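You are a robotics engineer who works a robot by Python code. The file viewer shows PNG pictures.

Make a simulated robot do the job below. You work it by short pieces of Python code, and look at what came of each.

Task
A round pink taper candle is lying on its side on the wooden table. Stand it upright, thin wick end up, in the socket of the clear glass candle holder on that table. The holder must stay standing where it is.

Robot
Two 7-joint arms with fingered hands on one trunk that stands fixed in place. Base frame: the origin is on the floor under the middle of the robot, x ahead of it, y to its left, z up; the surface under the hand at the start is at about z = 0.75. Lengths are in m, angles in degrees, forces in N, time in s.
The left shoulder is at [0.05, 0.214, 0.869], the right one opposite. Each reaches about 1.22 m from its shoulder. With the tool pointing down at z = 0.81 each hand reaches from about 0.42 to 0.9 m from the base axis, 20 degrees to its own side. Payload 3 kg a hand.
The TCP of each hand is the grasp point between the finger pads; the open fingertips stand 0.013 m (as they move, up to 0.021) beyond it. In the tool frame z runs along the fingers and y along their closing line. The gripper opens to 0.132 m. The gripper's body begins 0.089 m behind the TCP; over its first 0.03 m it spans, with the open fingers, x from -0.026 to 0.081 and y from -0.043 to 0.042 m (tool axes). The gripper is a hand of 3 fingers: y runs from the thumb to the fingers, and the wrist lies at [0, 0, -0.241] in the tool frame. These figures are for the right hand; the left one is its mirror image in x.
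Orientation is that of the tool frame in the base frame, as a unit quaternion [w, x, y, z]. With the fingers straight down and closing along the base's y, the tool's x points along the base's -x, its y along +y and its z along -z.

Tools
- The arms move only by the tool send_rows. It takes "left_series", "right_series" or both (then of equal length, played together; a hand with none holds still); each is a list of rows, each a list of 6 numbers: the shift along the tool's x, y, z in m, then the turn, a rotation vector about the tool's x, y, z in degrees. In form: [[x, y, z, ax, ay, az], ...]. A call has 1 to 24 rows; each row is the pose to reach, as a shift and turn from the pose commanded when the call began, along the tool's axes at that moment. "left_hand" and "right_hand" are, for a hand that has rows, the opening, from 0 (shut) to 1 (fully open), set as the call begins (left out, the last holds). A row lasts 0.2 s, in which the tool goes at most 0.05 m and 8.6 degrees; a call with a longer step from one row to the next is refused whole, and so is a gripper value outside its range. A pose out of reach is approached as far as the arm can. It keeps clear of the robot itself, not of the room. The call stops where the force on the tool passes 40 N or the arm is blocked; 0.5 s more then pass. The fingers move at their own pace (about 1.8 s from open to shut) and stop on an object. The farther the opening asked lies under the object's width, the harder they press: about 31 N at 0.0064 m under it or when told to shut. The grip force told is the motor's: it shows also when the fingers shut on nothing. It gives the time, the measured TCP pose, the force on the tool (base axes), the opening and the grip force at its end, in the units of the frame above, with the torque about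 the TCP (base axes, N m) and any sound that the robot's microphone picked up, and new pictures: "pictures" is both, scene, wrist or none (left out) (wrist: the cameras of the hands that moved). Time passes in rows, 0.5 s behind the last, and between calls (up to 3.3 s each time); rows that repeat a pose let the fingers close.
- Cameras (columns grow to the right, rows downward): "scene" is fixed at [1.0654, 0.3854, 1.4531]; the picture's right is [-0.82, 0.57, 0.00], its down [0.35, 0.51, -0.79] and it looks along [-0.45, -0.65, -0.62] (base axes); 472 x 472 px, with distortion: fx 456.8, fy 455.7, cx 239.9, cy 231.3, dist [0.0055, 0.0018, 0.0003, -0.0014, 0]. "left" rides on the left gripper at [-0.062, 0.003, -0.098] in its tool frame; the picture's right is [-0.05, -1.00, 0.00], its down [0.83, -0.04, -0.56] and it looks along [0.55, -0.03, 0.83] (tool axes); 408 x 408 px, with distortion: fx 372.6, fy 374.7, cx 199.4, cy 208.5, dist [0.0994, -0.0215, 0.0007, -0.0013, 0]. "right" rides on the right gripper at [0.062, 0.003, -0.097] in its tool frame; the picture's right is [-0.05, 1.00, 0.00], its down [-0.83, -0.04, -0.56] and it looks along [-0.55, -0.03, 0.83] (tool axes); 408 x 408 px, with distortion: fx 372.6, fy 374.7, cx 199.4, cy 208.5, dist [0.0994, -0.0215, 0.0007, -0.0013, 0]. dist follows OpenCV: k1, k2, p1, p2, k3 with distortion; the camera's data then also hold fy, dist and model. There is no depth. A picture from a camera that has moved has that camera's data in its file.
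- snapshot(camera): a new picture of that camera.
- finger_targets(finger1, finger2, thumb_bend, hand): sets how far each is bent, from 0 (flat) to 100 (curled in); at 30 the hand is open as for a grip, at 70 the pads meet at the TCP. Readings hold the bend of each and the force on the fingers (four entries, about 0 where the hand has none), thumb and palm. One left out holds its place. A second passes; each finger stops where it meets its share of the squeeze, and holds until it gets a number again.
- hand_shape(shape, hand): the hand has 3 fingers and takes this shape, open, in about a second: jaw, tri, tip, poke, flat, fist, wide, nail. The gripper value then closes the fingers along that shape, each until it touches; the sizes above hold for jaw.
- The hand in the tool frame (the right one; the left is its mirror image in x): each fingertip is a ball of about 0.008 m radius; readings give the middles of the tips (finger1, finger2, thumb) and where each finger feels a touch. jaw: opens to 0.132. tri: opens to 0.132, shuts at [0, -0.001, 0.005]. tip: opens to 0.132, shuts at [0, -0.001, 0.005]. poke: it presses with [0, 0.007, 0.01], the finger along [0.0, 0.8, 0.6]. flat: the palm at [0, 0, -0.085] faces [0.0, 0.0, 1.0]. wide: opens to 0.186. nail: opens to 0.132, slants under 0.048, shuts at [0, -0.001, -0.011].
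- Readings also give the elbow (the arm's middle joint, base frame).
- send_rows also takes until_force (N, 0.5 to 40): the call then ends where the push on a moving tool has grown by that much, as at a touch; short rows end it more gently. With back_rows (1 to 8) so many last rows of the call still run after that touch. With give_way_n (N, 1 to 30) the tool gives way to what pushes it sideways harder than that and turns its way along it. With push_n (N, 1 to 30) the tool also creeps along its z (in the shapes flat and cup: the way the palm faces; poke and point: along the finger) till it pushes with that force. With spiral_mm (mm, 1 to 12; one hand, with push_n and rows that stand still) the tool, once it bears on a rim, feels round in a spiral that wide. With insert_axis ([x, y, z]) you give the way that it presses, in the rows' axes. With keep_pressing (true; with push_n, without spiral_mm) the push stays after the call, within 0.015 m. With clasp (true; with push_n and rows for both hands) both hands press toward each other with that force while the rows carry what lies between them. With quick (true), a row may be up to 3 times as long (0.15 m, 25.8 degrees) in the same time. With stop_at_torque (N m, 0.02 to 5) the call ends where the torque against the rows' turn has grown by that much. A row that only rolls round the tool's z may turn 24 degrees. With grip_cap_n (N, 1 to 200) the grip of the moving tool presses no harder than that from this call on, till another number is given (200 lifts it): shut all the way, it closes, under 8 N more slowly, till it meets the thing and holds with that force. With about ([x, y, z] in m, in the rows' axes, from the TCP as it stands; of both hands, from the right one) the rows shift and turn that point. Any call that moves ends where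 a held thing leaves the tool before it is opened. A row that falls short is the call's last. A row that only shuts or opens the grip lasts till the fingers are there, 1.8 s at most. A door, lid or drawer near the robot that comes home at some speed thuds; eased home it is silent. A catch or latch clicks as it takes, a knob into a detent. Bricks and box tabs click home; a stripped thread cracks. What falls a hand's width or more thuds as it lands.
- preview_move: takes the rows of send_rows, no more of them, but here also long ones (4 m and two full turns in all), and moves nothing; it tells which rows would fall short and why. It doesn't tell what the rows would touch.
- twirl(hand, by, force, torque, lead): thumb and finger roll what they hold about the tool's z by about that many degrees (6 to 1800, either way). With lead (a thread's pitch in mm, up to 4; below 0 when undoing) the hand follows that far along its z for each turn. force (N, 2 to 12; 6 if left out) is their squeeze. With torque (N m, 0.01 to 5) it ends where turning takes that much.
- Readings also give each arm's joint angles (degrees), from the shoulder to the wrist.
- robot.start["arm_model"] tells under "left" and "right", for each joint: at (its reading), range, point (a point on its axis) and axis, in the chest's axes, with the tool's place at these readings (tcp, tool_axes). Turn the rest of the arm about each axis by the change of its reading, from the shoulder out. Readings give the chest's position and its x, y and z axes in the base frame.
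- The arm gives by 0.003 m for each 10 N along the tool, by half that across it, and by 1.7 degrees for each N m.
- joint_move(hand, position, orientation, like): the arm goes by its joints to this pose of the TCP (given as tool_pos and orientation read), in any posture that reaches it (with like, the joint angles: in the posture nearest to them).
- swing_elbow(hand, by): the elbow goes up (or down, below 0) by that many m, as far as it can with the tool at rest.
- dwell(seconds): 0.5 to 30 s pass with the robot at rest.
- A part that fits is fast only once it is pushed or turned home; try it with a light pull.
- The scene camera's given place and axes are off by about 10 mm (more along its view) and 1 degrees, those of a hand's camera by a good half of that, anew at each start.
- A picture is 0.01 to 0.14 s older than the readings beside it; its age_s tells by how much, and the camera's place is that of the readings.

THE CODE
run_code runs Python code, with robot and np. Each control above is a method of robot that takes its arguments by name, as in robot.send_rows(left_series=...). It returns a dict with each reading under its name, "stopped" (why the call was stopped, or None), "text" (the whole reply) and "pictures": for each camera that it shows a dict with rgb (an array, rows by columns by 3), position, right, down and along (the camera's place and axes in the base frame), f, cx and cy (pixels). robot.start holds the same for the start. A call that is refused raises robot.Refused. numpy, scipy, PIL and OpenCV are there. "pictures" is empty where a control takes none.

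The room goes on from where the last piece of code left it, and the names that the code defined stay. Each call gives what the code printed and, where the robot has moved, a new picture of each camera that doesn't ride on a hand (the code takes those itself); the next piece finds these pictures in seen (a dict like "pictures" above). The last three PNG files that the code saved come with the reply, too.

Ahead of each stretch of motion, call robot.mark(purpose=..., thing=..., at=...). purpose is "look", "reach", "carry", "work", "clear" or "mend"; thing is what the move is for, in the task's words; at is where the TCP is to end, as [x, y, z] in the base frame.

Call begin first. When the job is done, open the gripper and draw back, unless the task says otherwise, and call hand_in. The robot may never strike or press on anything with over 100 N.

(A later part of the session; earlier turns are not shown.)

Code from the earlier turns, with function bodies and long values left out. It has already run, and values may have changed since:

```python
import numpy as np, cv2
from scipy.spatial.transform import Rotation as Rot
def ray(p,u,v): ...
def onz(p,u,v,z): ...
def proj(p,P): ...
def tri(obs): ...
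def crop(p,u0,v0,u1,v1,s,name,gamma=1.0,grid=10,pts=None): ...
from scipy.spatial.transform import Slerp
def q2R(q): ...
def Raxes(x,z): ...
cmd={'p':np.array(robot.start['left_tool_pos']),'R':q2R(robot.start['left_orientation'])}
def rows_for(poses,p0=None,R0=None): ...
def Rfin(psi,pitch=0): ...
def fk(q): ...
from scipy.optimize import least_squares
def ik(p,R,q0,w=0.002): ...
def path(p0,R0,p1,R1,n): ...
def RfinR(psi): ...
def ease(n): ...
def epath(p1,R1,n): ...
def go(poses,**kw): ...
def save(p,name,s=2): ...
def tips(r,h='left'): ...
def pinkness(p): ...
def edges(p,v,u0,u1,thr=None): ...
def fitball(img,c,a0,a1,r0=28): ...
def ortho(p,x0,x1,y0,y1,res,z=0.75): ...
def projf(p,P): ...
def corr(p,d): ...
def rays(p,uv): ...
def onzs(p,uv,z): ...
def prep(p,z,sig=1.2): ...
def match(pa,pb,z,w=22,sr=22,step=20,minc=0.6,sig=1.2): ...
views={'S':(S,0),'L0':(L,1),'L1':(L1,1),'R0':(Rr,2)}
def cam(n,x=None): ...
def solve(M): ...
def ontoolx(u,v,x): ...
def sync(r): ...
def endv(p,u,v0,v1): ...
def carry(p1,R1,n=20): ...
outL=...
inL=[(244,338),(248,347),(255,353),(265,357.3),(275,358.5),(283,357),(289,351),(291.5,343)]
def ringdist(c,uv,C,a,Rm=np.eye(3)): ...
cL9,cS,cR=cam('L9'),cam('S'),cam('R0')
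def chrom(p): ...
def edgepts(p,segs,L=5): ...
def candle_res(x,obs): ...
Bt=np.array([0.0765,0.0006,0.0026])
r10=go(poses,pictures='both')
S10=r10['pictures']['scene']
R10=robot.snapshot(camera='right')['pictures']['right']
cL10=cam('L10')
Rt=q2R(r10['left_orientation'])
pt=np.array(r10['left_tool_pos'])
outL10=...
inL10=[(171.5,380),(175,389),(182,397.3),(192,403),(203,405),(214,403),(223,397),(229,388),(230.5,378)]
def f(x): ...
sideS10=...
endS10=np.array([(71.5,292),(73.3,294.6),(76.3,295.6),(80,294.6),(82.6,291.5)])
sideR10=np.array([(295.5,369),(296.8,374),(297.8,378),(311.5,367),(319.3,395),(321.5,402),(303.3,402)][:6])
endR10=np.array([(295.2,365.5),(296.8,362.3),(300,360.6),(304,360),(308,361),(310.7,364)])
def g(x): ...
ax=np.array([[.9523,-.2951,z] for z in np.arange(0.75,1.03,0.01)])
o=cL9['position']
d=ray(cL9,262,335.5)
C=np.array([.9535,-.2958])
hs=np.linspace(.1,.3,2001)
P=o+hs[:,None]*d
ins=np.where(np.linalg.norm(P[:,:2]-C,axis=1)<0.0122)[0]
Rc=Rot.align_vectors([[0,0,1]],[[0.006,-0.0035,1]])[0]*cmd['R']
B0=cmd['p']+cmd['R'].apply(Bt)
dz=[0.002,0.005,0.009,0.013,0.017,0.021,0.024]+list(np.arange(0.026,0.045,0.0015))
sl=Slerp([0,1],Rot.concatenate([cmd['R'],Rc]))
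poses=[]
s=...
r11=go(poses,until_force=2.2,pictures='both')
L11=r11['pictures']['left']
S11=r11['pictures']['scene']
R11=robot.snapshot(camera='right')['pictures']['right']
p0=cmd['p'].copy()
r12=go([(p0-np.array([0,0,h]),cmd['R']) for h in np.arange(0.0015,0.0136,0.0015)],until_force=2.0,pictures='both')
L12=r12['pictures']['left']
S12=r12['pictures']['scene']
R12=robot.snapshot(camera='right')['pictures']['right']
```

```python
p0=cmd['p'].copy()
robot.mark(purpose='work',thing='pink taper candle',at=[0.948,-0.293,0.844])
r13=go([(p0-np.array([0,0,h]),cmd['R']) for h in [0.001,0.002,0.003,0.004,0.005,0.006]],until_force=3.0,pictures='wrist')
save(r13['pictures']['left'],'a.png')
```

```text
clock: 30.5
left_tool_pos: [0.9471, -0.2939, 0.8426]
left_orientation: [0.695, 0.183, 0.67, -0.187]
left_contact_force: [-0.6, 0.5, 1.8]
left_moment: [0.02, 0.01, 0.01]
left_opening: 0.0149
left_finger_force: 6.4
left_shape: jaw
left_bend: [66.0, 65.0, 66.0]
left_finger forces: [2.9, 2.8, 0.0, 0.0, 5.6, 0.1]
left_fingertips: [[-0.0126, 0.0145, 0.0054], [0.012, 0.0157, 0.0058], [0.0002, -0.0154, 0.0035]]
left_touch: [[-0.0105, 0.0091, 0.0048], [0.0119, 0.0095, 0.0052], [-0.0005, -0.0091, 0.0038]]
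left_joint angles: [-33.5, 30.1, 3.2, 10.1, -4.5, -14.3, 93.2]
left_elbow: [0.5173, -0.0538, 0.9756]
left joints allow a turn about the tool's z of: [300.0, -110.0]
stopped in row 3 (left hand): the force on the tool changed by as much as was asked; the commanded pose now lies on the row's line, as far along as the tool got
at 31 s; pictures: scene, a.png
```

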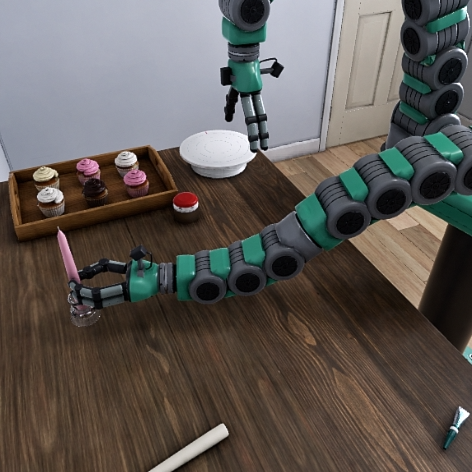

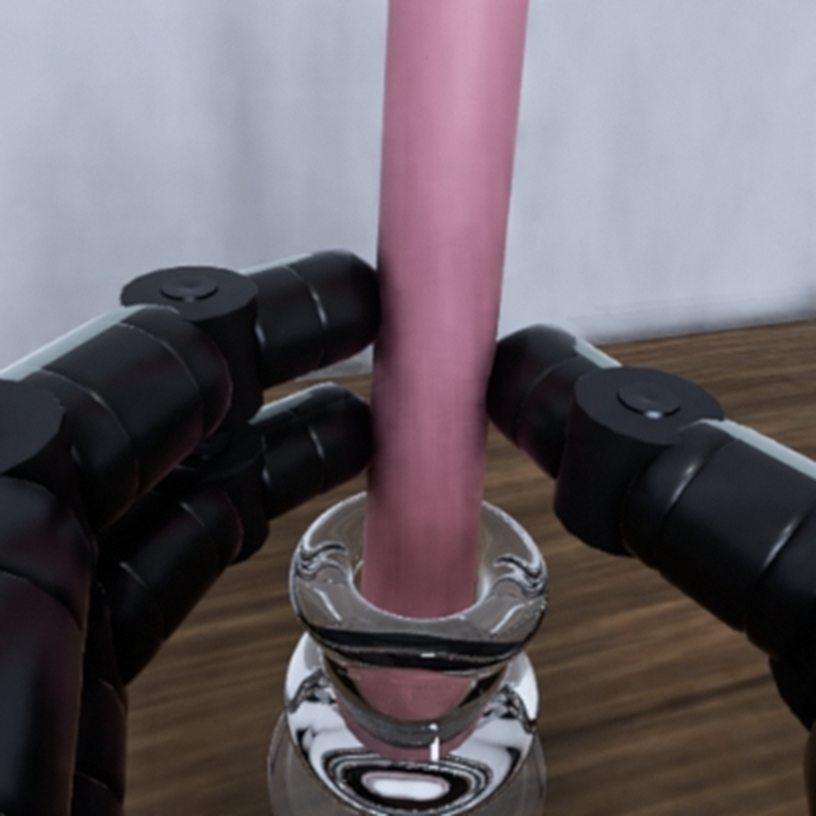

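```python
p0=cmd['p'].copy();R0=cmd['R'];zb=R0.apply([0,0,1])
poses=[(p0,R0)]*3+[(p0-zb*0.12*s+np.array([0,0,0.08*s**1.6]),R0) for s in ease(7)]
robot.mark(purpose='clear',thing='pink taper candle',at=list(map(float,poses[-1][0].round(3))))
r14=go(poses,left_hand=0.75,pictures='both')
L14=r14['pictures']['left'];S14=r14['pictures']['scene']
R14=robot.snapshot(camera='right')['pictures']['right']
save(L14,'a.png');crop(S14,40,195,110,330,7,'b.png',0.8,pts=projf(cS,ax));crop(R14,265,305,350,405,9,'c.png',0.8,pts=projf(cR,ax))
```

```text
clock: 34.8
left_tool_pos: [0.8433, -0.234, 0.9209]
left_orientation: [0.695, 0.183, 0.67, -0.187]
left_contact_force: [0.1, 0.2, -0.1]
left_moment: [0.05, 0.0, -0.01]
left_opening: 0.0989
left_finger_force: 0.0
left_shape: jaw
left_bend: [40.0, 40.0, 40.0]
left_finger forces: [0.0, 0.0, 0.1, 0.0, 0.1, 0.0]
left_fingertips: [[-0.0123, 0.0571, 0.0064], [0.0111, 0.058, 0.0054], [0.0, -0.0575, 0.0052]]
left_joint angles: [-32.3, 20.9, 3.8, 23.0, -5.3, -22.2, 88.5]
left_elbow: [0.474, -0.0144, 1.1188]
left joints allow a turn about the tool's z of: [270.0, -90.0]
at 35 s; pictures: scene, a.png, b.png, c.png
```

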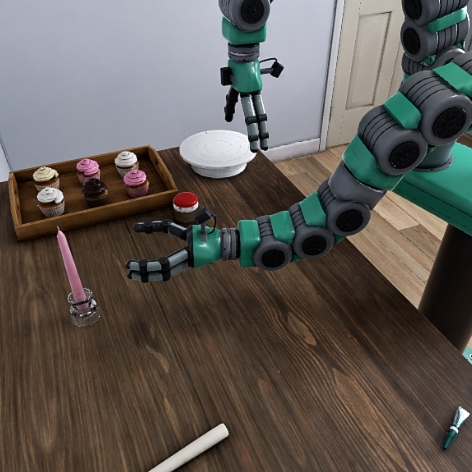

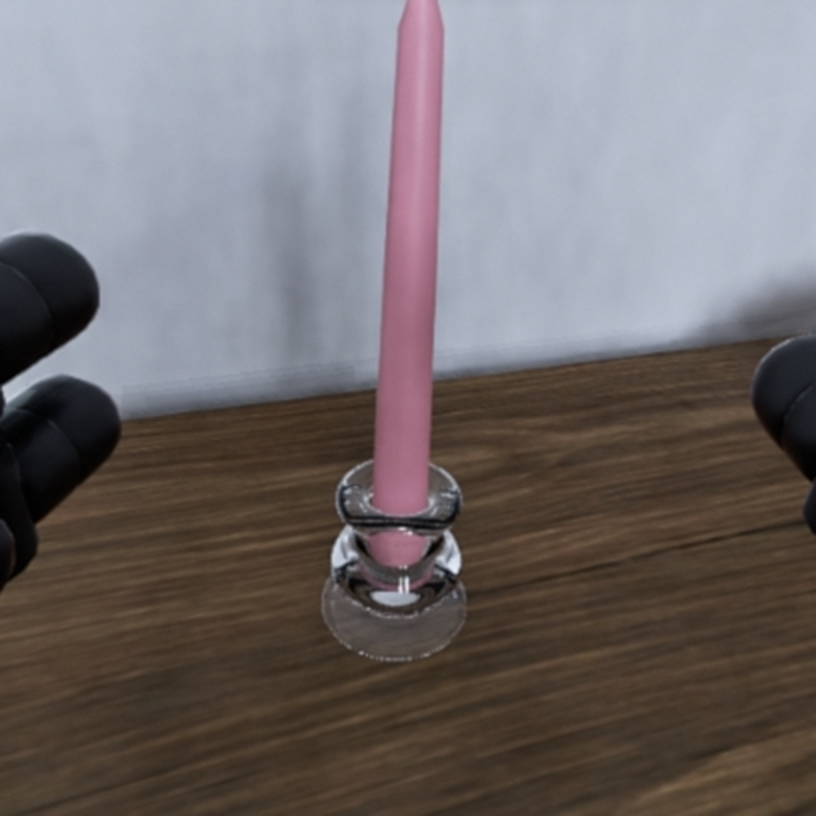

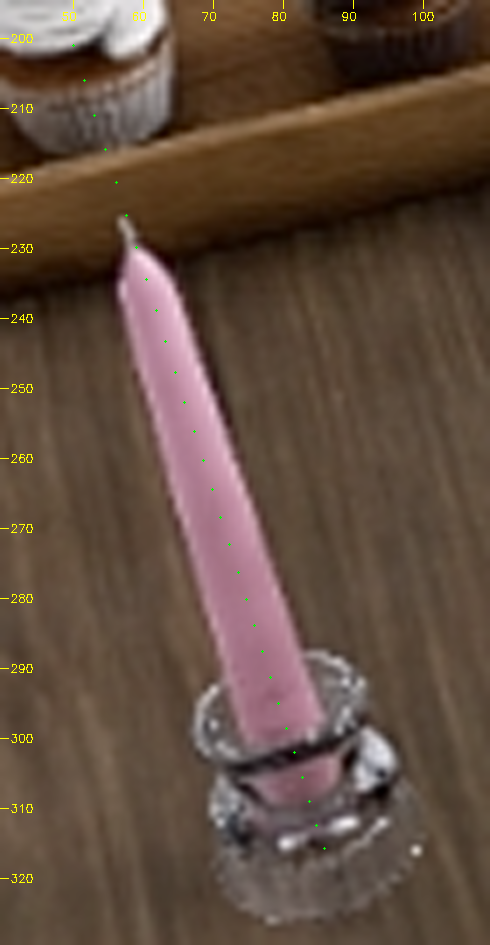

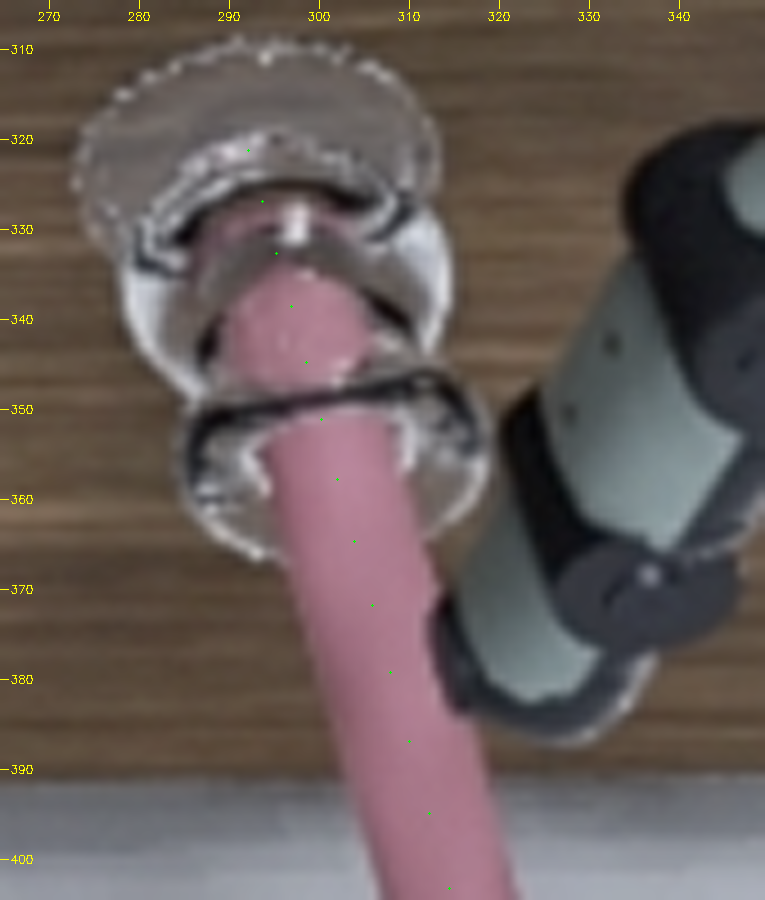

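Request:
hand_in()

```text
Handed in.
```

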